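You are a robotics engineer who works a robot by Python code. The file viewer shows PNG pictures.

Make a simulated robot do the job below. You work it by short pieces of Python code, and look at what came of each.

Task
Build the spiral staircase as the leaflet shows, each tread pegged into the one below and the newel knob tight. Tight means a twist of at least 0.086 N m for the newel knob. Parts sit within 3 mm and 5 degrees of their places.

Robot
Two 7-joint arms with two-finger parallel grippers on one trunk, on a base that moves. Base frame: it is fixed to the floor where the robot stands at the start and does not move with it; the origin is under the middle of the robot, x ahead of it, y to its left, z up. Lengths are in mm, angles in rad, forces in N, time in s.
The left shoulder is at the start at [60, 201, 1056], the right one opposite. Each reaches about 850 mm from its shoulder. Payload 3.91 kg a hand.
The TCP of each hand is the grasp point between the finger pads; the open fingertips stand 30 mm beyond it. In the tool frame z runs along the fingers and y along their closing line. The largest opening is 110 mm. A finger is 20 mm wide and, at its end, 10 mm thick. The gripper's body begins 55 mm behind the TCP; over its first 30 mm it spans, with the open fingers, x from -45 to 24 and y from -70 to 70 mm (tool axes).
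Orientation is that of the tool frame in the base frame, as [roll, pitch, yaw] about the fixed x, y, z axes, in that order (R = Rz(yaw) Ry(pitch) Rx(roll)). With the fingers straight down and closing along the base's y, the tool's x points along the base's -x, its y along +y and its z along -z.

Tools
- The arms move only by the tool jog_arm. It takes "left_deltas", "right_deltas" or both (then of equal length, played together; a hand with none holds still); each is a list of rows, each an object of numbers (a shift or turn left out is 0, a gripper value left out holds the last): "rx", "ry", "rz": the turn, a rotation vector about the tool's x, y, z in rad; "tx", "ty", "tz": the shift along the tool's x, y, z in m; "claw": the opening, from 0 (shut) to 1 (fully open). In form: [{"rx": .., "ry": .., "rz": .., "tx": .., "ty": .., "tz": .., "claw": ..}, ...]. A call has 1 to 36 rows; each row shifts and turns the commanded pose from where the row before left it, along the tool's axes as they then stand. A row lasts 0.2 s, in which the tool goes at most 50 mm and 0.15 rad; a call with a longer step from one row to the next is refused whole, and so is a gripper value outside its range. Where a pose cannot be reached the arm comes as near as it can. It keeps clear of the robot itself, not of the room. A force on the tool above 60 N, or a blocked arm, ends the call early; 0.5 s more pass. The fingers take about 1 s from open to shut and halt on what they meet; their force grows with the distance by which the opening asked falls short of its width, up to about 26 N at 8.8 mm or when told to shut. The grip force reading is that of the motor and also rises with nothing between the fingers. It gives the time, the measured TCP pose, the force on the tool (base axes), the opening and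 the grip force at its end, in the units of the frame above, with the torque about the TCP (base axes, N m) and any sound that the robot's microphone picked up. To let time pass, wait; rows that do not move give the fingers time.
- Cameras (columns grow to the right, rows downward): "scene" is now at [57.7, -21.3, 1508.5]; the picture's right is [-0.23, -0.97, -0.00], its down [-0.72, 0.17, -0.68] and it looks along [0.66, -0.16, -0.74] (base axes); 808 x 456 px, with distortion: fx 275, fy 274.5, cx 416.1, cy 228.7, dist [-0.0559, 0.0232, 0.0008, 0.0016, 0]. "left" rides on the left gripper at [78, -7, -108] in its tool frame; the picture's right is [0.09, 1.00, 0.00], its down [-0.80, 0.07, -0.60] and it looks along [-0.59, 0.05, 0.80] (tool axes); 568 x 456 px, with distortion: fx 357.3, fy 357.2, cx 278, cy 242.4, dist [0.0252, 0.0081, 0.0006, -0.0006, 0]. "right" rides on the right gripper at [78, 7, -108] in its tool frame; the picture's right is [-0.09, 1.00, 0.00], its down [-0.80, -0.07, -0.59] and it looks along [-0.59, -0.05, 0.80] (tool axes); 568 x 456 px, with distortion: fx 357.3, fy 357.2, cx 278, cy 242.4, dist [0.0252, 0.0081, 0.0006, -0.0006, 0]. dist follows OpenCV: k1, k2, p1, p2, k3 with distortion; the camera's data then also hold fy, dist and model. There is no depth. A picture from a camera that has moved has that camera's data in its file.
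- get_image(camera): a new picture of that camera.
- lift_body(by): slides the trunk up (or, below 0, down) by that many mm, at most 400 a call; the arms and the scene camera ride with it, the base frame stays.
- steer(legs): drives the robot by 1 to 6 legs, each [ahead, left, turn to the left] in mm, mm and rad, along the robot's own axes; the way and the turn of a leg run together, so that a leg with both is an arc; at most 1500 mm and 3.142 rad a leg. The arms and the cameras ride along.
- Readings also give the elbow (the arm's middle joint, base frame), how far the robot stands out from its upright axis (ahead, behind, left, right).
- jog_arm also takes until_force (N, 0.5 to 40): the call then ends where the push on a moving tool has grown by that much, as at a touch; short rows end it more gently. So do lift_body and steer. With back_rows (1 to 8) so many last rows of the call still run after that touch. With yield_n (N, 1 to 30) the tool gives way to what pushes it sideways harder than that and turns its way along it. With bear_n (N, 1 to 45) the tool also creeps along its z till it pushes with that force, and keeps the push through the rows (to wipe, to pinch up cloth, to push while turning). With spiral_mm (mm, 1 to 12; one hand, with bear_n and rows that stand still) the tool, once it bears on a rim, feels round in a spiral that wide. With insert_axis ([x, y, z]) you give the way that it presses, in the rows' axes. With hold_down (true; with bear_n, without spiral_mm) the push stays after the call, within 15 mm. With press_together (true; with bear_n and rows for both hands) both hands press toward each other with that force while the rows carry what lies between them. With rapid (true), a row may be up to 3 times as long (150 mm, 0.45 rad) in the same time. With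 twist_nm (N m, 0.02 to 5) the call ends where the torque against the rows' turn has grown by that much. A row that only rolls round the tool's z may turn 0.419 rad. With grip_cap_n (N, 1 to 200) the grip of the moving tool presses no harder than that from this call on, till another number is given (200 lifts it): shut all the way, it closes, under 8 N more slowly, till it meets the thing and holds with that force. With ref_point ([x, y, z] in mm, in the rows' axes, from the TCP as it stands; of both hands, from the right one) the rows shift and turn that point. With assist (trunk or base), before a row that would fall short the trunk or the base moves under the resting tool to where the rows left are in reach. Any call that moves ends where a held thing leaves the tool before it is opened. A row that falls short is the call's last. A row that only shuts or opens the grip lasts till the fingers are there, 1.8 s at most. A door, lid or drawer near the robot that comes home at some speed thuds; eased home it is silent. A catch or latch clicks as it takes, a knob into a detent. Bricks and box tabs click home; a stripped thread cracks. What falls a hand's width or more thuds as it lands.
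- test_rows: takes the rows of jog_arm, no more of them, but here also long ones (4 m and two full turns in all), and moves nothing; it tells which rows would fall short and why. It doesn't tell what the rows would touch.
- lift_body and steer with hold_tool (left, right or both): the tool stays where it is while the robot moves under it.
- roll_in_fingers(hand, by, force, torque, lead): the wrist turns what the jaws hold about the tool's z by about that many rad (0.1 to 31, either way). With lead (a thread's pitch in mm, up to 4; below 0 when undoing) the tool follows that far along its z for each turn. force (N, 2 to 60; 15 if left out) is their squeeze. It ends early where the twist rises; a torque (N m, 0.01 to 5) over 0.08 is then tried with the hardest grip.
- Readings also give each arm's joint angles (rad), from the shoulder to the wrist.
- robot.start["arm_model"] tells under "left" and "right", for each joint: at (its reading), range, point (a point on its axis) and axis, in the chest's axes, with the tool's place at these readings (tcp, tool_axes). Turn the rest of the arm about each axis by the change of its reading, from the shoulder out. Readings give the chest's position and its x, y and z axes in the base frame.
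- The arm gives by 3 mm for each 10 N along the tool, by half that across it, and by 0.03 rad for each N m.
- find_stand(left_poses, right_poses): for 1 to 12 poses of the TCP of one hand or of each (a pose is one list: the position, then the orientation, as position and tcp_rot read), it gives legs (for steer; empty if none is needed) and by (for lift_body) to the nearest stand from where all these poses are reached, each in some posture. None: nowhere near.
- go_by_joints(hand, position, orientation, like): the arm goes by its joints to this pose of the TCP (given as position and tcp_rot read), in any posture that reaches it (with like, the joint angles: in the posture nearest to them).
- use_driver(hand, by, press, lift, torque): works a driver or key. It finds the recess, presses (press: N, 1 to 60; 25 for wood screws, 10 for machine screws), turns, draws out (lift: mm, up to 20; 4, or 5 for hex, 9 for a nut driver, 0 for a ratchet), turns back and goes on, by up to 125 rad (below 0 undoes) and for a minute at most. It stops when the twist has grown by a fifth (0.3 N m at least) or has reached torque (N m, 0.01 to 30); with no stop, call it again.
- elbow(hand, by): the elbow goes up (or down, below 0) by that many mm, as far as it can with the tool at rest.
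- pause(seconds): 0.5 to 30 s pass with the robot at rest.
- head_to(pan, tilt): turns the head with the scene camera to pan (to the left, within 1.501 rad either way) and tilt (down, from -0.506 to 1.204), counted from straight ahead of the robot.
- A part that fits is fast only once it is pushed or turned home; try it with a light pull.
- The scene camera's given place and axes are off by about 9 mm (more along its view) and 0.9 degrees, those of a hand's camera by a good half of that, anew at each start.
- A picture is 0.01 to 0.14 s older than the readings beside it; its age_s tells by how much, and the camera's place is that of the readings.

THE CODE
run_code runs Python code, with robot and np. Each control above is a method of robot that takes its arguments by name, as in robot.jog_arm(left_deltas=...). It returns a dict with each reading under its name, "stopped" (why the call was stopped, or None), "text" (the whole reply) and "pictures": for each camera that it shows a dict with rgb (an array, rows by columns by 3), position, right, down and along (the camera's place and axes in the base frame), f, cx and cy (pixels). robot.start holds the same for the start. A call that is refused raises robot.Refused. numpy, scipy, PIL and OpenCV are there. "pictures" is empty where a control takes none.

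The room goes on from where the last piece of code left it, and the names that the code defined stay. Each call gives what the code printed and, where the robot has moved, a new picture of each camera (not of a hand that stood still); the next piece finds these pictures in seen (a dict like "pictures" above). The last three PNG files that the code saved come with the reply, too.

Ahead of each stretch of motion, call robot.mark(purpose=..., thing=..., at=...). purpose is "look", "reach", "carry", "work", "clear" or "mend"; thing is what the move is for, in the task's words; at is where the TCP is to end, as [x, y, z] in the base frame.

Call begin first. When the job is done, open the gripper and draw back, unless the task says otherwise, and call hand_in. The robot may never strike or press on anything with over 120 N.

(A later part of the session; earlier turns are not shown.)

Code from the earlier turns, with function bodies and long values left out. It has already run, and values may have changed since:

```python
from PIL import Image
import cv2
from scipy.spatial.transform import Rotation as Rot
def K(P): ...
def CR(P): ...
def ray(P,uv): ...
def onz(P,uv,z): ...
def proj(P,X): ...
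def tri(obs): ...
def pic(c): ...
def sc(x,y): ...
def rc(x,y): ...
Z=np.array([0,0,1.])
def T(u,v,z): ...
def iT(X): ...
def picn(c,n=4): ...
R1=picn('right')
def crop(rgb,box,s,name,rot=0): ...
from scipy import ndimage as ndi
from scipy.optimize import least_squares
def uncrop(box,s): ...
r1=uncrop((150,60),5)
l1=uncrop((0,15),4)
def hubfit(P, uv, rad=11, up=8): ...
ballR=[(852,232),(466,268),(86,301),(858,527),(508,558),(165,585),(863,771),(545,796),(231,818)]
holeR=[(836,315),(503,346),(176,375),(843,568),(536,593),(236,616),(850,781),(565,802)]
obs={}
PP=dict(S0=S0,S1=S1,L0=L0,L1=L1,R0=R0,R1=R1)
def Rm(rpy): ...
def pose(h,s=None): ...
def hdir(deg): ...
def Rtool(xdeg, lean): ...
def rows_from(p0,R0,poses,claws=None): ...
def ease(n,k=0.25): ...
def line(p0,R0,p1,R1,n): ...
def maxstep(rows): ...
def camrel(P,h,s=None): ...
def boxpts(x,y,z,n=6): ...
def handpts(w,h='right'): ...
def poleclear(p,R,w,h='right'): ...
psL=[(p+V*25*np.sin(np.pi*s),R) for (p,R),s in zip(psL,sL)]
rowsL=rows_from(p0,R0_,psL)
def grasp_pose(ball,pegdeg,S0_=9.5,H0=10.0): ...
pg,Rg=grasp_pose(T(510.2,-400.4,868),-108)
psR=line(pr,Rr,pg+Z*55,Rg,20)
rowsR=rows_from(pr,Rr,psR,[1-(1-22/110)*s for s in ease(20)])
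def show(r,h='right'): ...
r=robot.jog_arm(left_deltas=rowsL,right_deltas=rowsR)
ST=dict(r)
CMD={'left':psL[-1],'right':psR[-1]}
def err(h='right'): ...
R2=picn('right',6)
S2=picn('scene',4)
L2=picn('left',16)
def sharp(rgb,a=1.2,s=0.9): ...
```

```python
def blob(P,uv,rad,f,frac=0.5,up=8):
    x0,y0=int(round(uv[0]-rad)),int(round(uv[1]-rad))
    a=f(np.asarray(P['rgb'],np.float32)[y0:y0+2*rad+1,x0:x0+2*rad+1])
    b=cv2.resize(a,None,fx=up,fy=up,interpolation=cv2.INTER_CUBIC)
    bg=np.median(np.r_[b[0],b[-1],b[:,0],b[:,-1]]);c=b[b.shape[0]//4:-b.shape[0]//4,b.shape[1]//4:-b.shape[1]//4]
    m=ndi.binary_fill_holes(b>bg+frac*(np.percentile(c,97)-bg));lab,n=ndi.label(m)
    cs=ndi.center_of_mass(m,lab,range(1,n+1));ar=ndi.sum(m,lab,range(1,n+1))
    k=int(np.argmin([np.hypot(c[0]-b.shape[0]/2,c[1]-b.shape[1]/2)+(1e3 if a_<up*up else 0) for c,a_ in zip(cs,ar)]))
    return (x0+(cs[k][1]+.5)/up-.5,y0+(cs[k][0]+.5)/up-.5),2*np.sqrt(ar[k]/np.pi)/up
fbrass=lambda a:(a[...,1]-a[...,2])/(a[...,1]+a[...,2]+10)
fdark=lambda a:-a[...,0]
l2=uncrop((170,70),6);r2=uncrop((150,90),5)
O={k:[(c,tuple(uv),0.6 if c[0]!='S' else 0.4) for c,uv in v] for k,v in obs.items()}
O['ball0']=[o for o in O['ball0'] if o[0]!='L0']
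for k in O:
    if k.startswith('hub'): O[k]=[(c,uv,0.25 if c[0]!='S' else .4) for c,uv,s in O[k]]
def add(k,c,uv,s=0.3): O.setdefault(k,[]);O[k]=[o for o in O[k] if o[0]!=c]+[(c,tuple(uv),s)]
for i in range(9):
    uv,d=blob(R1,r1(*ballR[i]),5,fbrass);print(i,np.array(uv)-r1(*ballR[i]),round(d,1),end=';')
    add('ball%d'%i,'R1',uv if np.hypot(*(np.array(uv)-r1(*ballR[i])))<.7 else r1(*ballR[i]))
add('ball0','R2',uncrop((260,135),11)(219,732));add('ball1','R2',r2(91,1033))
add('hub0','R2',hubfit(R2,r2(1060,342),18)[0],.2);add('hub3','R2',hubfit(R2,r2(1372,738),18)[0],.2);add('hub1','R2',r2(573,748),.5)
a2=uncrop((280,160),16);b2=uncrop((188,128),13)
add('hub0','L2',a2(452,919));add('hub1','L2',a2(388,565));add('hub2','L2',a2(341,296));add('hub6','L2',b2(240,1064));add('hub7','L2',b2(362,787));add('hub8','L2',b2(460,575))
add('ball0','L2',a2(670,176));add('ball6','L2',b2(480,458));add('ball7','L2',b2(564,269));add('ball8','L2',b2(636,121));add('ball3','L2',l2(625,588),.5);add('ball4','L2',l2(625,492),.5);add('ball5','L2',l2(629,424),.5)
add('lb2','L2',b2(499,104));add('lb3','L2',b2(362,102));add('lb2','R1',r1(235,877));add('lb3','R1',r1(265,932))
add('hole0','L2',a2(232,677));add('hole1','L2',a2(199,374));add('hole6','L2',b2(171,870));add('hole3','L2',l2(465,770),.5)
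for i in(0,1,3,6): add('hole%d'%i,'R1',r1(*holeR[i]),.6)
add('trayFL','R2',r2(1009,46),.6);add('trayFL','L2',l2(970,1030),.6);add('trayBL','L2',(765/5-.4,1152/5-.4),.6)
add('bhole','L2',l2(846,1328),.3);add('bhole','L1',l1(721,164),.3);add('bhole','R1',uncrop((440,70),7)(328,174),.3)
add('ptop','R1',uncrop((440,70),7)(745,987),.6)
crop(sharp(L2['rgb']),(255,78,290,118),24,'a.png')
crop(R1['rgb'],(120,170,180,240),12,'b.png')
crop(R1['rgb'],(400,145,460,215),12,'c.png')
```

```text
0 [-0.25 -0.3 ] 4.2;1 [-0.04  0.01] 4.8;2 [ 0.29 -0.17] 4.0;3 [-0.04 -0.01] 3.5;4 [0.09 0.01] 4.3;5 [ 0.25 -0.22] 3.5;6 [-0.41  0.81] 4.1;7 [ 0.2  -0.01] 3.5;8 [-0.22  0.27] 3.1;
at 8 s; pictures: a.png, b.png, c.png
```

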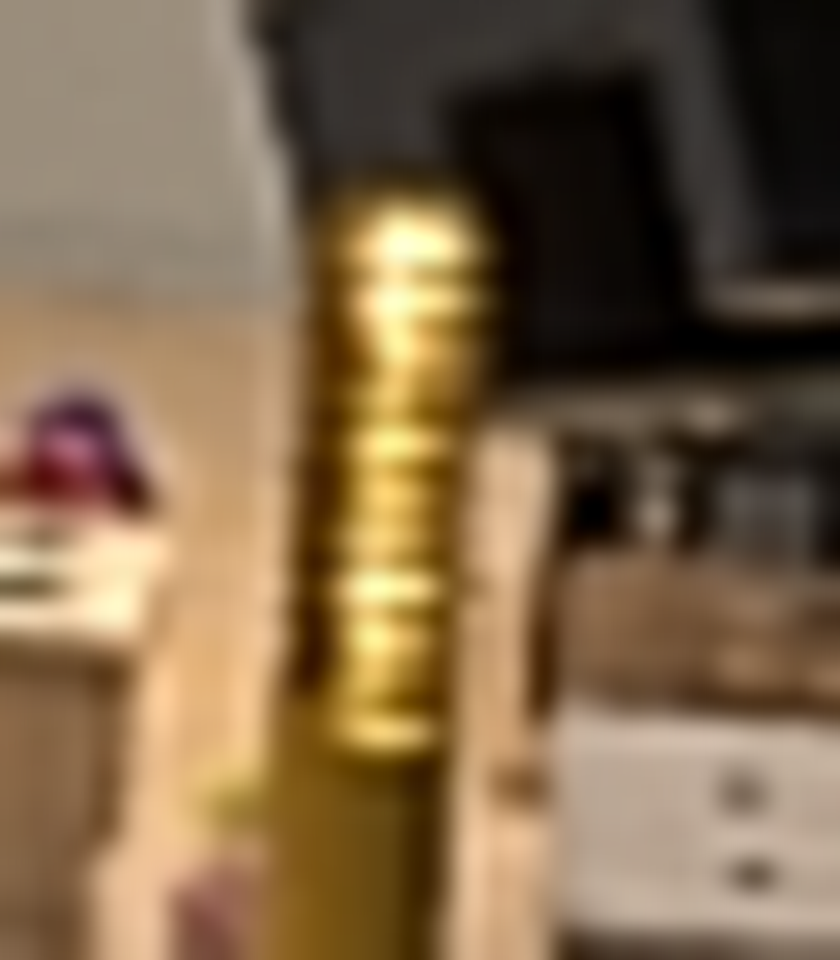

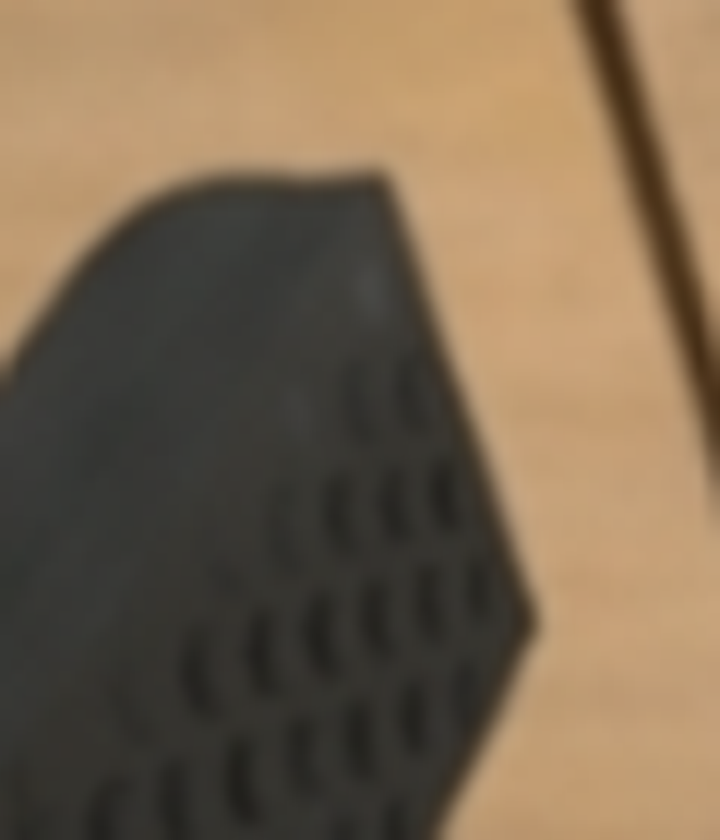

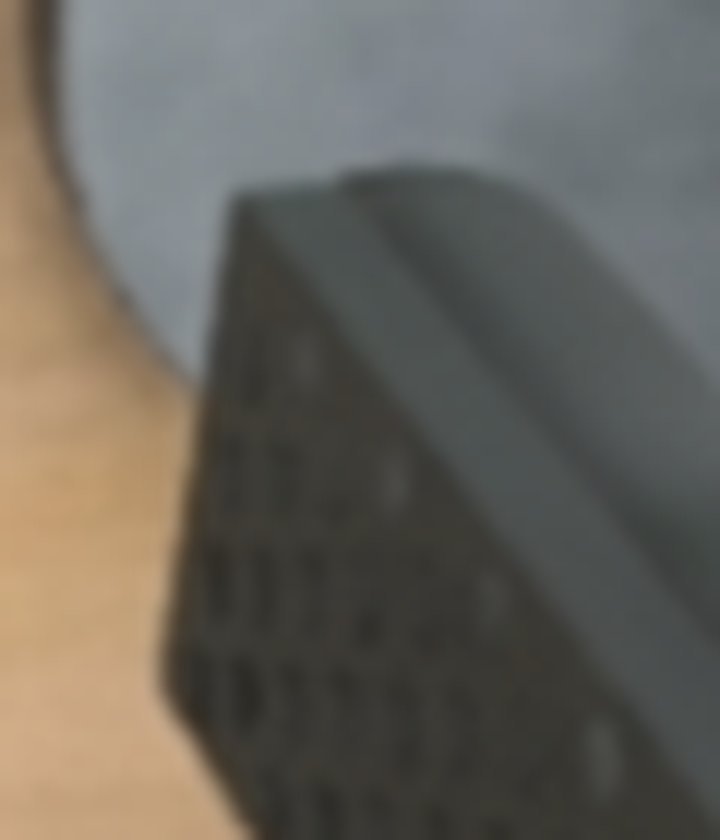

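```python
STS=dict(L0=robot.start,R0=robot.start,L2=ST,R2=ST)
STS['L1']=STS['R1']={'left_position':[562.8,32.3,1071.2],'left_tcp_rot':[3.139,-0.002,-2.856],'right_position':[585.7,-286.2,1123.2],'right_tcp_rot':[3.14,-0.002,-2.857]}
add('ptop','L2',uncrop((255,78),24)(405,200),.6)
fb=uncrop((120,170),12);fc=uncrop((400,145),12)
FING={'R':[((10,-55,30),fb(386,171)),((-10,-55,30),fb(539,628)),((10,55,30),fc(234,191)),((-10,55,30),fc(160,688)),((10,-11,30),r2(521,430)),((10,11,30),uncrop((260,135),11)(565,397))],
      'L':[((10,-55,30),l1(588,642)),((-10,-55,30),l1(612,805)),((10,-55,30),(738/5-.4,879/5-.4)),((-10,-55,30),(765/5-.4,1080/5-.4))]}
KH=K(R1);DH=np.array(R1['dist'],float)
def pj(Xc,Kk,D):
    x=Xc[:,0]/Xc[:,2];y=Xc[:,1]/Xc[:,2];r2_=x*x+y*y;g=1+D[0]*r2_+D[1]*r2_**2
    return np.c_[Kk[0,0]*(x*g+2*D[2]*x*y+D[3]*(r2_+2*x*x))+Kk[0,2],Kk[1,1]*(y*g+D[2]*(r2_+2*y*y)+2*D[3]*x*y)+Kk[1,2]]
def rv(w): return Rot.from_rotvec(np.array(w)/1000).as_matrix()
def lg(R): return Rot.from_matrix(R).as_rotvec()*1000
HN={'L':'left','R':'right'}
def nominal(c):
    ks=[k for k in PP if k[0]==c and k in STS];rr=[camrel(PP[k],HN[c],STS[k]) for k in ks]
    return np.array([78,7 if c=='R' else -7,-108.]),Rot.from_matrix([b for a,b in rr]).mean().as_matrix()
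def circ_edges(P,C,rad,angs,ch,sign,span=3):
    pts=[];img=cv2.GaussianBlur(ch(np.asarray(P['rgb'],np.float32)),(0,0),0.5)
    for a in angs:
        q=proj(P,[C+hdir(a)*rad,C+hdir(a+.5)*rad,C+hdir(a)*(rad+1)]);t=q[1]-q[0];n=np.array([t[1],-t[0]])/np.linalg.norm(t)
        if n@(q[2]-q[0])<0:n=-n
        s=np.arange(-span,span+.01,.1);xy=q[0]+s[:,None]*n
        if xy.min()<2 or xy[:,0].max()>565 or xy[:,1].max()>453: continue
        v=ndi.map_coordinates(img,[xy[:,1],xy[:,0]],order=3);g=sign*np.gradient(v);i=np.argmax(g)
        if 1<i<len(s)-2 and g[i]>0.4: pts.append(xy[i])
    return np.array(pts)
RIM={}
def BA(verbose=True):
    global MOUNT,PTS,PC,TOOL,RAD
    names=list(O);pics=list(PP);N={c:nominal(c) for c in 'LR'}
    X0=[PTS[k] if 'PTS' in globals() and k in PTS else tri([(PP[c],uv) for c,uv,s in O[k]])[0] for k in names]
    x0=np.r_[np.zeros(18+6*len(pics)),np.ravel(X0),62.]
    def unpack(x):
        m={c:x[6*i:6*i+6] for i,c in enumerate('LRS')};cam={};tool={};res=[]
        M={c:(N[c][0]+m[c][:3],rv(m[c][3:])@N[c][1]) for c in 'LR'}
        for c in 'LR': res+= [m[c][:3]/3.5,m[c][3:]/6]
        res+=[m['S'][:3]/6,m['S'][3:]/10]
        for i,k in enumerate(pics):
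            d=x[18+6*i:24+6*i];P=PP[k]
            if k[0]=='S':
                cam[k]=(P['position']+d[:3]+m['S'][:3]@CR(P),rv(m['S'][3:])@CR(P)@rv(d[3:]).T);res+=[d[:3]/.8,d[3:]/1.5]
            else:
                p,R=pose(HN[k[0]],STS[k]);p=p+d[:3];R=rv(d[3:])@R;tool[k]=(p,R)
                cam[k]=(p+R@M[k[0]][0],M[k[0]][1]@R.T)
                res+=[d[:3]/.8,d[3:]/1.6,(p+R@N[k[0]][0]-P['position'])/.8,lg(CR(P).T@N[k[0]][1]@R.T)/1.6]
        return M,cam,tool,dict(zip(names,x[18+6*len(pics):-1].reshape(-1,3))),res
    def f(x,det=False):
        M,cam,tool,pts,res=unpack(x);dd={}
        for c in pics:
            ls=[(k,uv,s) for k in names for cc,uv,s in O[k] if cc==c]
            if not ls: continue
            e=pj((np.array([pts[k] for k,_,_ in ls])-cam[c][0])@cam[c][1].T,K(PP[c]),PP[c]['dist'])-np.array([uv for _,uv,_ in ls])
            s=np.array([s for _,_,s in ls])[:,None];z=e/s;nz=np.linalg.norm(z,axis=1,keepdims=True)
            res.append((z/(1+(nz/2.5)**2)**.25).ravel());dd[c]={k:e_ for (k,_,_),e_ in zip(ls,e)}
        for c in 'LR':
            e=pj((np.array([a for a,b in FING[c]],float)-M[c][0])@M[c][1].T,KH,DH)-np.array([b for a,b in FING[c]]);res.append(e.ravel()/.8);dd['f'+c]=dict(enumerate(e))
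        for pre in('hub','ball'):
            zs=np.array([pts[k][2] for k in names if k[:-1]==pre]);res.append((zs-zs.mean())/.15)
        res.append((pts['ptop'][:2]-pts['pfoot'][:2])/.15);res.append([(pts['bhole'][2]-pts['pfoot'][2])/.3])
        for c,(rays,sg) in RIM.items():
            d=rays@cam[c][1];t=(pts['pfoot'][2]-cam[c][0][2])/d[:,2];q=cam[c][0]+d*t[:,None]
            e=np.hypot(*(q-pts['pfoot'])[:,:2].T)-x[-1];res.append(e/sg/(1+(e/sg/2)**2)**.25);dd['rim'+c]={'rms':np.array([np.sqrt(np.mean(e**2)),e.mean()])}
        res.append([(x[-1]-62)/10])
        return dd if det else np.concatenate([np.ravel(r_) for r_ in res])
    s=least_squares(f,x0,method='lm');MOUNT,cam,TOOL,PTS,_=unpack(s.x);RAD=s.x[-1]
    PC={k:dict(PP[k],position=cam[k][0],right=cam[k][1][0],down=cam[k][1][1],along=cam[k][1][2]) for k in pics}
    sd=np.sqrt(np.diag(np.linalg.inv(s.jac.T@s.jac)))
    if verbose:
        print('cost',round(s.cost*2,1),len(s.fun)-len(x0),'rad',RAD)
        for i,c in enumerate('LRS'): print(c,s.x[6*i:6*i+6],sd[6*i:6*i+6])
        for c,d in f(s.x,True).items(): print(c,'rms %.2f'%np.sqrt(np.mean([e@e for e in d.values()])),{k:e.round(1).tolist() for k,e in d.items() if np.linalg.norm(e)>.9})
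BA()
for k,X in PTS.items(): print(k,iT(X))
```

```text
cost 112.9 191 rad 62.0
L [ 3.17  2.32  0.68  1.    9.43 -0.57] [0.49 0.36 0.73 1.41 1.27 1.7 ]
R [-3.67 -2.07  2.54  0.7   5.53 -2.25] [0.33 0.35 0.41 1.71 1.91 1.56]
S [ 1.44  0.34 -9.13 -3.9  -0.67  4.39] [3.16 3.25 2.33 4.   3.84 3.06]
S0 rms 0.15 {}
S1 rms 0.23 {}
L0 rms 0.61 {'trayFL': [-1.3, 0.3]}
L1 rms 0.20 {}
R0 rms 0.35 {}
R1 rms 0.56 {'pfoot': [-1.5, -2.3]}
L2 rms 0.31 {}
R2 rms 0.23 {}
fL rms 0.47 {}
fR rms 1.53 {1: [0.6, 1.0], 3: [-0.6, 1.6], 4: [1.8, -1.1], 5: [-2.0, -0.7]}
hub0 [ 526.24 -356.72  825.98]
hub1 [ 525.78 -432.47  825.9 ]
hub2 [ 525.31 -508.3   825.88]
hub3 [ 588.05 -357.    825.93]
hub4 [ 587.63 -432.95  825.91]
hub5 [ 587.04 -508.7   825.91]
hub6 [ 649.72 -357.53  825.93]
hub7 [ 649.39 -433.23  825.9 ]
hub8 [ 648.56 -509.04  825.88]
ptop [ 580.62 -234.24  978.37]
pfoot [ 580.65 -234.23  815.59]
bhole [ 533.37 -218.96  815.48]
ball0 [ 510.32 -404.27  870.71]
ball1 [ 509.97 -480.15  870.74]
ball2 [ 509.33 -555.55  870.71]
hole0 [ 540.91 -404.56  825.46]
trayFL [ 497.07 -337.35  804.29]
trayBL [ 709.15 -338.19  803.76]
leafBL [ 724.4  -152.33  801.24]
ball3 [ 571.91 -404.6   870.7 ]
ball4 [ 571.93 -480.4   870.73]
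ball5 [ 571.   -555.88  870.72]
ball6 [ 633.77 -405.01  870.74]
ball7 [ 633.67 -480.19  870.72]
ball8 [ 632.99 -556.5   870.72]
lb2 [ 650.11 -559.3   870.59]
lb3 [ 667.16 -555.7   870.49]
hole1 [ 540.65 -479.92  825.93]
hole6 [ 664.55 -404.83  825.99]
hole3 [ 603.31 -404.83  825.87]
at 8 s; pictures: none, as the robot has not moved
```

```python
FING['R']=[((a[0],a[1]+np.sign(a[1])*.8,a[2]),b) for a,b in FING['R']];FING['L']=[((a[0],a[1]-.8,a[2]),b) for a,b in FING['L']]
O['pfoot']=[o for o in O['pfoot'] if o[0]!='R1']
frb=lambda a:(a[...,0]-a[...,2])
def undist(P,pts):
    x=cv2.undistortPoints(np.array(pts,float)[:,None],K(P),np.array(P['dist'],float))[:,0];return np.c_[x,np.ones(len(x))]
def overlay(P,box,s,name,curves=(),pts=(),sh=False):
    x0,y0,x1,y1=[int(b) for b in box];rgb=sharp(P['rgb']) if sh else P['rgb']
    im=np.array(Image.fromarray(np.clip(np.asarray(rgb),0,255).astype(np.uint8)).crop((x0,y0,x1,y1)).resize((int((x1-x0)*s),int((y1-y0)*s)),Image.LANCZOS))
    tf=lambda q:((np.array(q)-[x0,y0]+.5)*s-.5)
    for c in curves:
        col=(0,255,0)
        if isinstance(c,tuple): c,col=c
        cv2.polylines(im,[np.round(tf(proj(P,c))*16).astype(np.int32)],False,col,1,cv2.LINE_AA,4)
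    for q in pts: cv2.circle(im,tuple(int(v) for v in np.round(tf(q))),2,(255,0,0),-1)
    Image.fromarray(im).save(name)
def circ(C,rad,n=49): return np.array([C+hdir(a)*rad for a in np.linspace(0,360,n)])
print([round(float(np.linalg.norm((onz(PC['L2'],l2(*q),815.5)-PTS['pfoot'])[:2])),1) for q in((97,1280),(958,1320),(560,1047))])
C=PTS['pfoot']
E={}
E['L2']=circ_edges(PC['L2'],C,61,np.r_[200:258:4,282:345:4],frb,1,5)
E['L1']=circ_edges(PC['L1'],C,61,np.r_[-100:-30:4,-10:70:4],frb,1,5)
E['R1']=circ_edges(PC['R1'],C,61,np.r_[55:130:4],frb,1,5)
for c,e in E.items():
    print(c,np.round([np.linalg.norm((onz(PC[c],q,C[2])-C)[:2]) for q in e],1))
overlay(PC['L2'],(175,230,340,320),7,'a.png',[circ(C,61)],E['L2'])
overlay(PC['L1'],(85,20,250,180),7,'b.png',[circ(C,61)],E['L1'])
```

```text
[65.0, 65.4, 65.6]
L2 [64.5 64.4 64.5 64.4 64.5 64.2 64.3 64.3 64.4 64.3 64.6 64.5 64.6 64.2 64.5 64.7 64.5 64.6 64.5 64.5 64.4 64.5 64.5 64.7 64.6 64.4 64.6 64.7 64.6
 64.6 64.7]
L1 [65.2 65.1 65.2 65.1 65.1 64.9 65.2 65.1 65.2 65.  65.2 64.9 65.1 65.1 65.1 65.1 65.  65.  64.8 64.9 64.9 64.9 65.  65.2 65.2 65.1 65.2 65.1 65.2
 65.1 65.2 65.1 65.3 65.4 65.3 65.4]
R1 [64.1 64.2 64.2 64.2 64.3 64.3 64.5 64.5 64.5 64.4 64.4 64.5 64.5 64.7 64.8 65.  64.9 64.8 64.9]
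at 8 s; pictures: a.png, b.png
```

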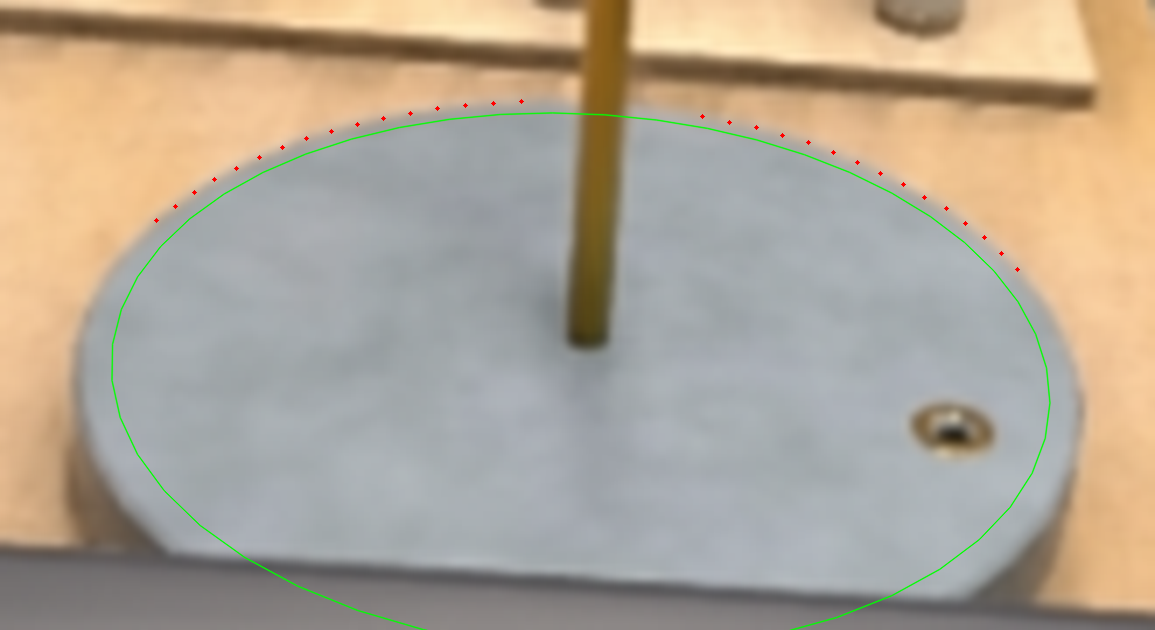

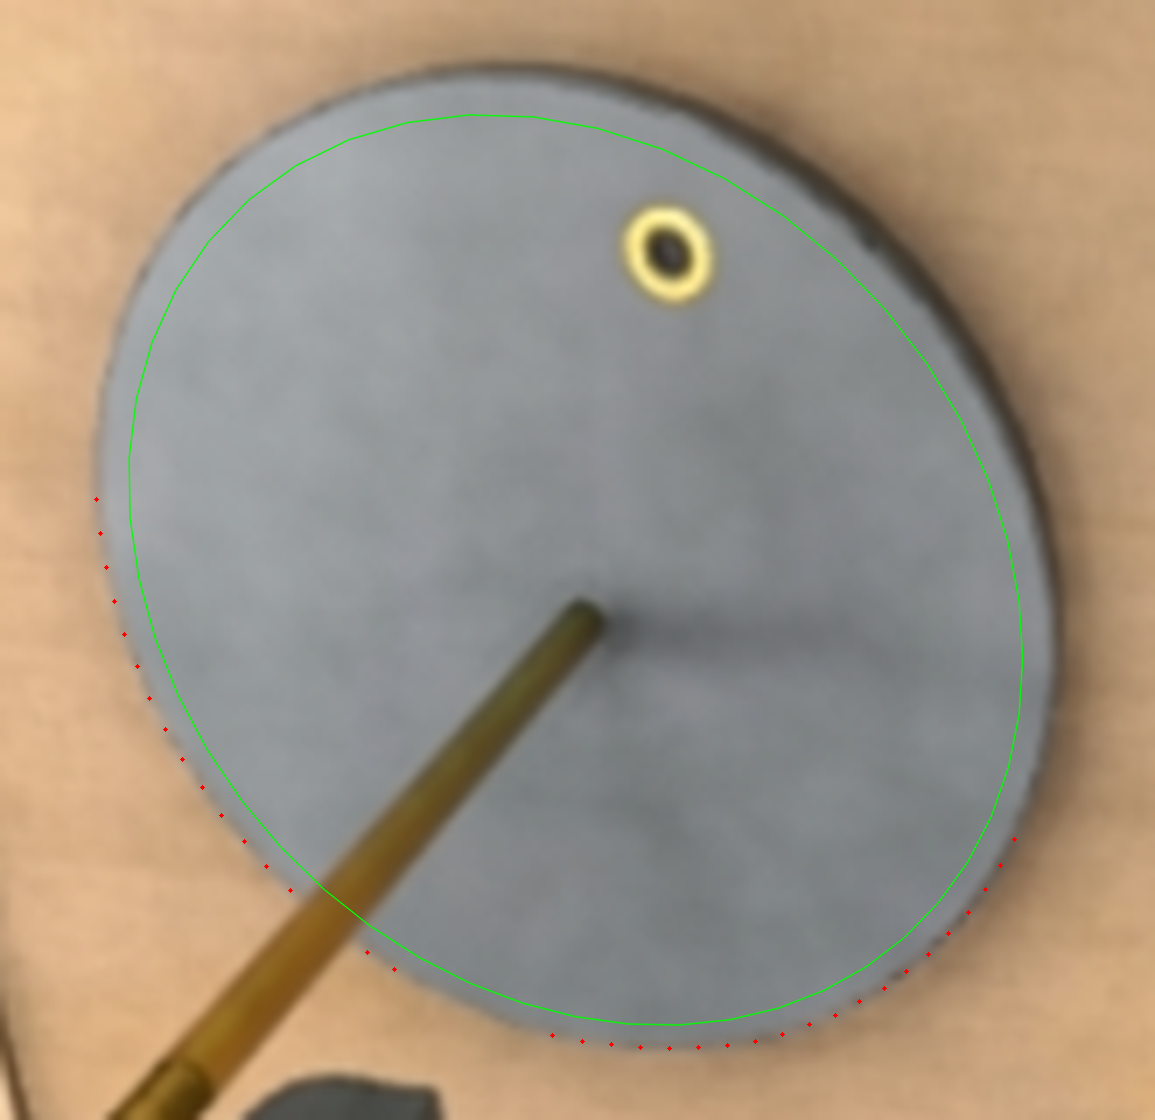

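```python
fB=lambda a:a[...,2]
E['L2']=circ_edges(PC['L2'],C,65,np.r_[190:262:4,280:352:4],frb,1,3)
E['L1']=np.vstack([circ_edges(PC['L1'],C,65,np.r_[-120:-30:4,-10:70:4],frb,1,3),circ_edges(PC['L1'],C,65,np.r_[120:210:4],fB,-1,3)])
E['R1']=np.vstack([circ_edges(PC['R1'],C,65,np.r_[55:130:4],frb,1,3),circ_edges(PC['R1'],C,65,np.r_[180:290:4],fB,-1,3)])
E['R2']=circ_edges(PC['R2'],C,65,np.r_[205:300:4],fB,-1,3)
for c,e in E.items():
    print(c,np.round([np.linalg.norm((onz(PC[c],q,C[2])-C)[:2]) for q in e],1));RIM[c]=(undist(PP[c],e),0.6)
BA()
for k in('hub0','ball0','hole0','ptop','pfoot','bhole'): print(k,iT(PTS[k]))
d=iT(PTS['ball0']-PTS['hub0']);print(np.hypot(*d[:2]),np.degrees(np.arctan2(d[1],d[0])))
d=iT(PTS['hole0']-PTS['hub0']);print(np.hypot(*d[:2]),np.degrees(np.arctan2(d[1],d[0])))
d=iT(PTS['bhole']-PTS['pfoot']);print(np.hypot(*d[:2]),np.degrees(np.arctan2(d[1],d[0])))
p,R=TOOL['R2'];print('tool',iT(p),'vs cmd',iT(p-CMD['right'][0]),iT(lg(R@CMD['right'][1].T)))
p,R=TOOL['L2'];print('left vs cmd',iT(p-CMD['left'][0]),iT(lg(R@CMD['left'][1].T)))
```

```text
L2 [64.7 64.8 64.6 64.5 64.4 64.6 64.4 64.5 64.3 64.3 64.4 64.2 64.4 64.6 64.6 64.6 64.3 64.6 65.  64.6 64.6 64.8 64.4 64.4 64.4 64.6 64.6 64.5 64.5
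 64.5 64.7 64.6 64.6 64.7 64.8 64.9]
L1 [65.2 65.2 65.2 65.2 65.2 65.2 65.2 65.2 65.1 65.1 65.  65.1 65.1 65.1 64.9 65.2 65.  65.1 65.  65.  65.1 65.  65.  64.9 65.  64.9 65.  65.  65.2
 65.2 65.1 65.2 65.1 65.2 65.  65.2 65.1 65.3 65.3 65.4 65.5 65.1 65.  65.3 65.6 65.  64.6 65.6 64.8 65.5 65.3 65.5 65.7 65.5 64.8 64.7 65.2 65.1
 64.9 64.7 64.6 64.6 64.4 64.3]
R1 [64.1 64.4 64.1 64.3 64.3 64.3 64.6 64.5 64.4 64.5 64.4 64.6 64.7 64.8 64.8 64.9 65.  64.8 65.  66.1 66.1 65.9 66.1 66.3 66.4 66.  66.5 66.4 66.4
 66.2 66.6 66.1 66.5 66.6 66.6 66.4 66.4 66.1 66.3 66.3 66.4 66.3 66.3 66.1 66.2 66.2 65.5]
R2 [66.2 66.2 66.2 66.4 66.3 66.4 66.3 66.5 66.5 66.5 66.5 66.5 66.3 66.5 66.3 66.2 66.2 66.2 66.1]
cost 110.5 355 rad 65.57479168578698
L [ 4.22  1.95 -1.19  0.57  7.81  0.03] [0.47 0.35 0.69 1.3  1.19 1.48]
R [-2.76 -1.79  0.78  0.7   6.92 -2.78] [0.32 0.31 0.41 1.63 1.67 1.38]
S [  1.9   -0.67 -11.23  -3.19  -0.44   4.66] [3.15 3.23 2.33 3.97 3.82 2.99]
S0 rms 0.20 {}
S1 rms 0.25 {}
L0 rms 0.58 {'trayFL': [-1.1, 0.3]}
L1 rms 0.30 {}
R0 rms 0.38 {}
R1 rms 0.22 {}
L2 rms 0.31 {'ball3': [-0.4, -0.8]}
R2 rms 0.20 {}
fL rms 0.52 {}
fR rms 0.78 {3: [-0.3, 1.2]}
rimL2 rms 0.19 {}
rimL1 rms 0.30 {}
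rimR1 rms 0.19 {}
rimR2 rms 0.15 {}
hub0 [ 525.83 -356.79  826.84]
ball0 [ 509.87 -404.42  871.67]
hole0 [ 540.52 -404.72  826.21]
ptop [ 580.48 -234.44  979.51]
pfoot [ 580.53 -234.47  815.19]
bhole [ 533.04 -218.96  815.45]
50.23194837209855 -108.52525189352292
50.13099654088644 -72.96738067725184
49.95773029805171 161.916812239507
tool [ 516.66 -405.6   914.65] vs cmd [-1.22  0.38  1.65] [ 3.23  2.11 -1.64]
left vs cmd [ 1.65  0.57 -0.42] [-2.84 -1.23 -2.21]
at 8 s; pictures: none, as the robot has not moved
```

```python
EST={'right':TOOL['R2'],'left':TOOL['L2']}
def apply_rows(p,R,rows):
    for d in rows:
        p=p+R@np.array([d.get('tx',0),d.get('ty',0),d.get('tz',0)])*1000;R=R@Rot.from_rotvec([d.get('rx',0),d.get('ry',0),d.get('rz',0)]).as_matrix()
    return p,R
def run(poses,claws=None,h='right',quiet=False,**kw):
    global ST
    rows=rows_from(*EST[h],poses,claws)
    r=robot.jog_arm(**{h+'_deltas':rows},**kw);ST=dict(r)
    CMD[h]=apply_rows(*CMD[h],rows);EST[h]=poses[-1]
    if not quiet:
        show(r,h);p,R=pose(h);print('read-aim',iT(p-EST[h][0]),iT(lg(R@EST[h][1].T)),'read-cmd',*err(h))
    return r
def show(r,h='right'):
    p,R=pose(h,r)
    print('t',r.get('clock'),'stopped',r['stopped'],'| p',iT(p),'F',iT(r[h+'_wrist_force']),'Tq',iT(r[h+'_torque']),'w',r[h+'_grip_width'],'gf',r[h+'_grasp_force'])
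    ex=[l for l in r['text'].split('\n') if not any(l.startswith(k) for k in('clock','left_','right_','trunk t','robot x','stands','chest','head pan','left joints','right joints'))]
    if ex: print(ex)
S0G,H0G=3.0,9.2
pg,Rg=grasp_pose(T(510.0,-404.35,871.2),-108.5,S0G,H0G)
p,R=EST['right'];n=7;ss=ease(n)
ps=[]
for s in ss:
    k=min(1,s*2.5);q=p+(pg-p)*k;q[2]=p[2]+(pg[2]-p[2])*s;ps.append((q,Rot.from_rotvec(lg(Rg@R.T)/1000*k).as_matrix()@R))
r=run(ps,[(22-10*s)/110 for s in ss])
R3=picn('right',6);L3=picn('left',6)
def camfrom(P,p,R,c='R'):
    M=MOUNT[c][1]@R.T;return dict(P,position=p+R@MOUNT[c][0],right=M[0],down=M[1],along=M[2])
Q=camfrom(R3,*EST['right'])
overlay(Q,(230,120,420,260),7,'a.png',[circ(PTS['hub0'],8),circ(PTS['ball0'],2.4),(np.array([pg+Rg@[10,0,z] for z in(-30,30)]),(255,0,0))])
crop(sharp(L3['rgb']),(275,130,345,240),10,'b.png')
```

```text
t 10.6 stopped None | p [ 511.85 -405.99  861.6 ] F [0.24 0.45 0.2 ] Tq [-0.02 -0.01 -0.01] w 16.1 gf 0.1
read-aim [-0.56  0.14 -0.4 ] [-1.45 -7.59  4.12] read-cmd [-1.89  0.7   1.26] [ 1.79 -5.47  2.49]
at 11 s; pictures: scene, right, a.png, b.png
```

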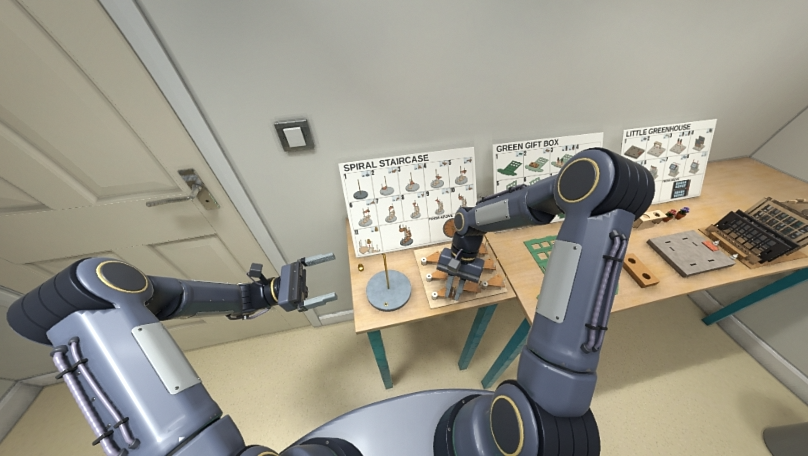

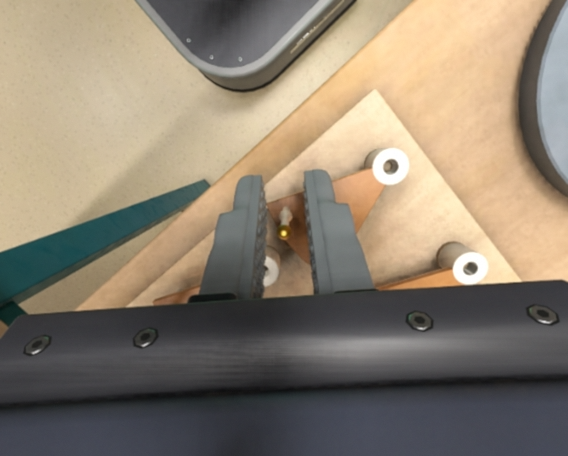

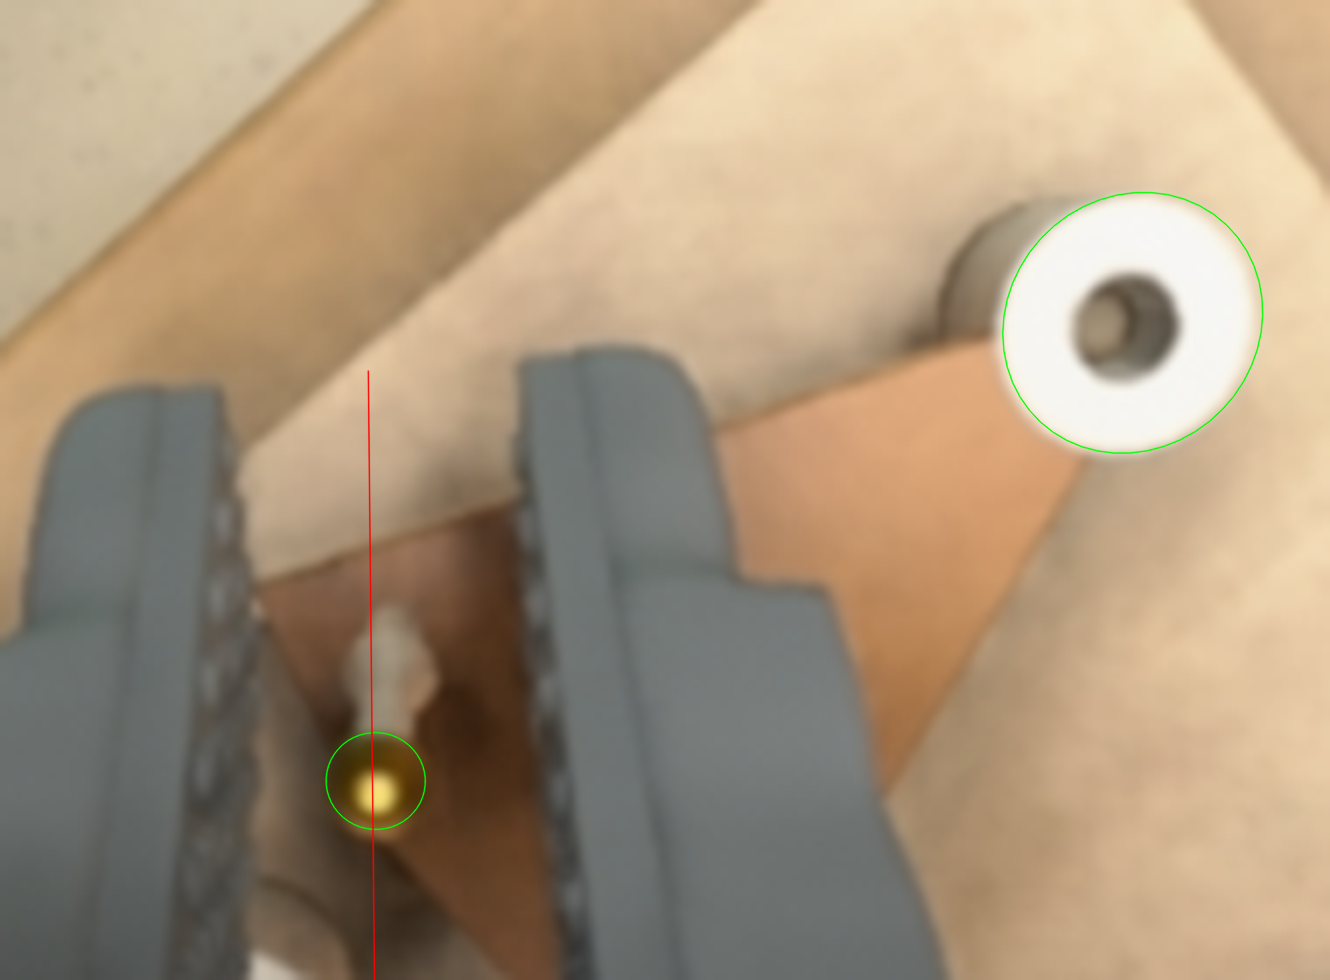

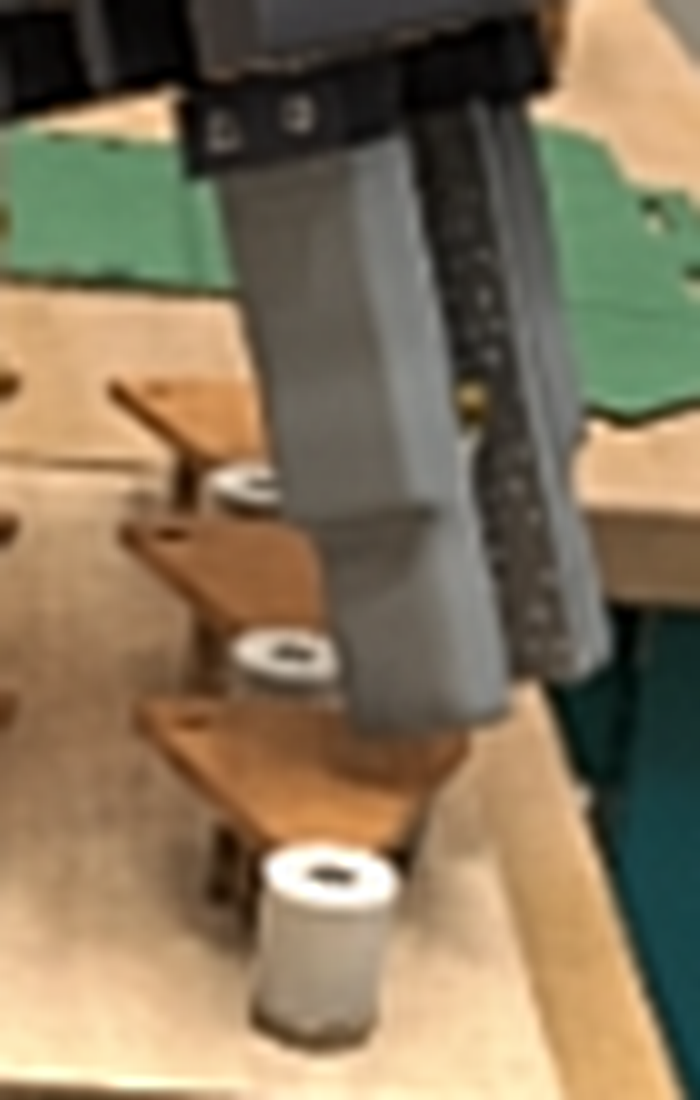

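```python
PP['R3']=R3;STS['R3']=ST
add('hub0','R3',hubfit(R3,(390,166),24)[0],.2);add('hub3','R3',hubfit(R3,(470,268),24)[0],.2)
add('ball0','R3',uncrop((230,120),7)(376,785),.4);add('trayFL','R3',(374.5,89.5),.7)
BA(False);print(iT(TOOL['R3'][0]-EST['right'][0]),iT(lg(TOOL['R3'][1]@EST['right'][1].T)),iT(PTS['hub0']),iT(PTS['ptop']),MOUNT['R'][0])
EST['right']=TOOL['R3'];p,R=EST['right']
hub_in_tool=R.T@(PTS['hub0']-p);print('hub in tool',hub_in_tool,'ball',R.T@(PTS['ball0']-p))
r=run([(p,R)],[0.0])
R4=picn('right',4);print(hubfit(R3,(390,166),24),hubfit(R4,(390,166),24))
crop(R4['rgb'],(230,120,420,260),7,'a.png')
```

```text
[-0.19  0.16  0.54] [-0.72 -7.33  3.46] [ 525.7  -356.66  826.91] [ 580.39 -234.37  979.56] [  75.19    5.15 -107.27]
hub in tool [ 3.83 47.59 40.04] ball [ 6.06 -0.12 -7.51]
t 11.2 stopped None | p [ 511.77 -406.28  861.6 ] F [0.22 0.04 1.6 ] Tq [ 0.05 -0.    0.07] w 3.0 gf 26.0
read-aim [-0.45 -0.31 -0.94] [0.45 1.35 0.65] read-cmd [-1.98  0.41  1.26] [ 2.97 -3.86  2.49]
((390.77710151672363, 165.71645164489746), (35.17396545410156, 38.35963439941406)) ((391.1763458251953, 166.25476837158203), (35.019683837890625, 38.27545928955078))
at 11 s; pictures: scene, right, a.png
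```

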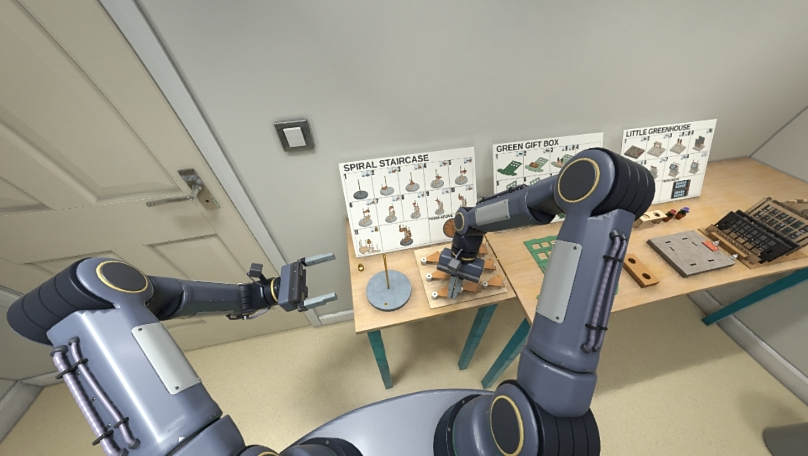

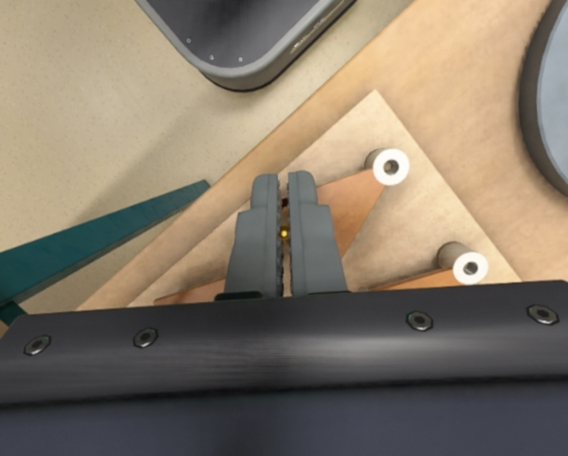

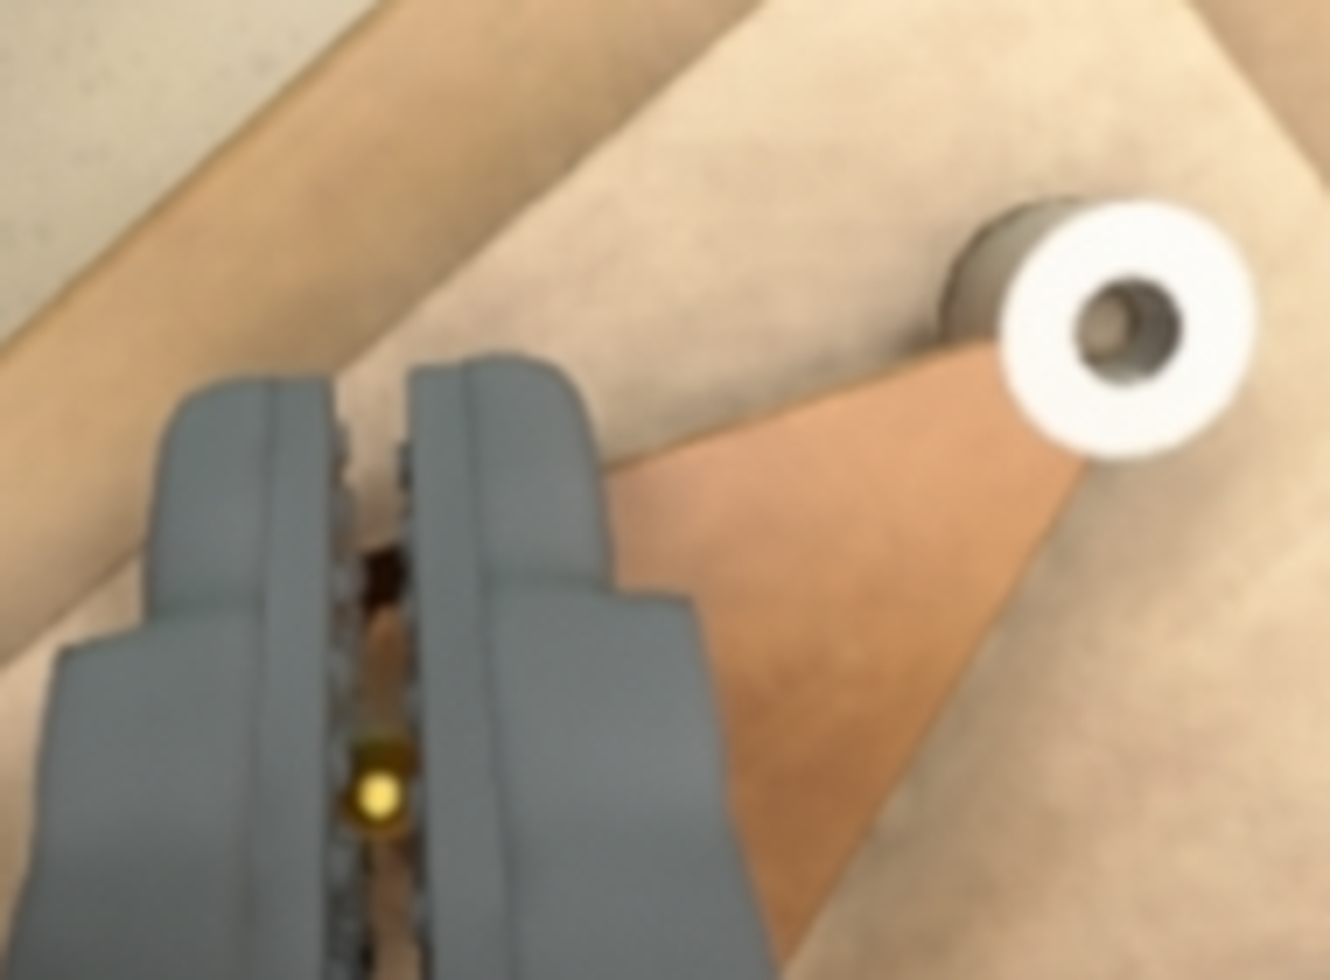

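```python
from scipy.interpolate import CubicSpline
def Rz(deg): return Rot.from_rotvec([0,0,np.radians(deg)]).as_matrix()
def sm(t): t=np.clip(t,0,1);return t*t*(3-2*t)
def level(R):
    # turn about the level x direction so that the closing line is level
    y=R[:,1];y2=y*[1,1,0];y2/=np.linalg.norm(y2);return Rot.from_rotvec(np.cross(y,y2)).as_matrix()@R
def carry_path(p,R,hub_t,hub_goal,dyaw,n,Rend=None,z_free=70):
    h0=p+R@hub_t;Rend=Rz(dyaw)@level(R) if Rend is None else Rend
    corr=lg(Rz(-dyaw)@Rend@R.T)/1000
    ps=[(p+Z*3,R),(p+Z*10,R),(p+Z*24,R)];dz=hub_goal[2]-h0[2]
    for i in range(1,n+1):
        t=i/n;z=24+(dz-24)*(1-(1-min(1,t/0.75))**2);s=sm((t-0.08)/0.92)
        h=h0+(hub_goal-h0)*s;h[2]=h0[2]+z;Q=Rz(dyaw*s)@Rot.from_rotvec(corr*s).as_matrix()@R
        ps.append((h-Q@hub_t,Q))
    return ps
p,R=EST['right']
BH=161.9
goal=PTS['ptop']+Z*(17+36)
ps=carry_path(p,R,hub_in_tool,goal,BH-360+108.5,17)
for q,Q in ps: h=q+Q@hub_in_tool;print(iT(h).round(0),end=' ')
print(maxstep(rows_from(p,R,ps)))
robot.mark(purpose='carry',thing='first tread',at=[float(x) for x in ps[-1][0]-Z*200])
r=run(ps)
R5=picn('right',6);L5=picn('left',6)
p,R=EST['right'];Q=camfrom(R5,p,R);h=p+R@hub_in_tool
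pl=np.array([PTS['pfoot'],PTS['ptop']])
overlay(Q,(220,90,440,280),6,'a.png',[circ(h,8),circ(h-Z*17,8),circ(PTS['ptop'],2.5),circ(PTS['pfoot'],65),circ(PTS['bhole'],4.5),pl])
overlay(dict(PC['L2'],rgb=L5['rgb']),(230,0,380,125),9,'b.png',[circ(h,8),circ(h-Z*17,8),circ(PTS['ptop'],2.5)])
```

```text
[ 526. -357.  830.] [ 526. -357.  837.] [ 526. -357.  851.] [ 526. -357.  878.] [ 526. -356.  903.] [ 527. -353.  926.] [ 530. -347.  947.] [ 533. -340.  965.] [ 537. -331.  982.] [ 542. -320.  996.] [ 547. -309. 1007.] [ 552. -298. 1017.] [ 557. -286. 1024.] [ 562. -275. 1029.] [ 567. -264. 1032.] [ 571. -254. 1033.] [ 575. -246. 1033.] [ 578. -240. 1033.] [ 580. -236. 1033.] [ 580. -234. 1033.] (np.float64(27.376297513784372), np.float64(0.14952716368854416))
t 15.8 stopped None | p [ 533.67 -222.29 1065.8 ] F [-0.73 -0.72  0.1 ] Tq [ 0.   -0.02  0.  ] w 3.0 gf 25.7
read-aim [ 2.57 -0.98 -2.56] [-6.79  1.96 -5.16] read-cmd [-0.37 -0.73  0.2 ] [-4.29 -3.26 -3.3 ]
at 16 s; pictures: scene, right, a.png, b.png
```

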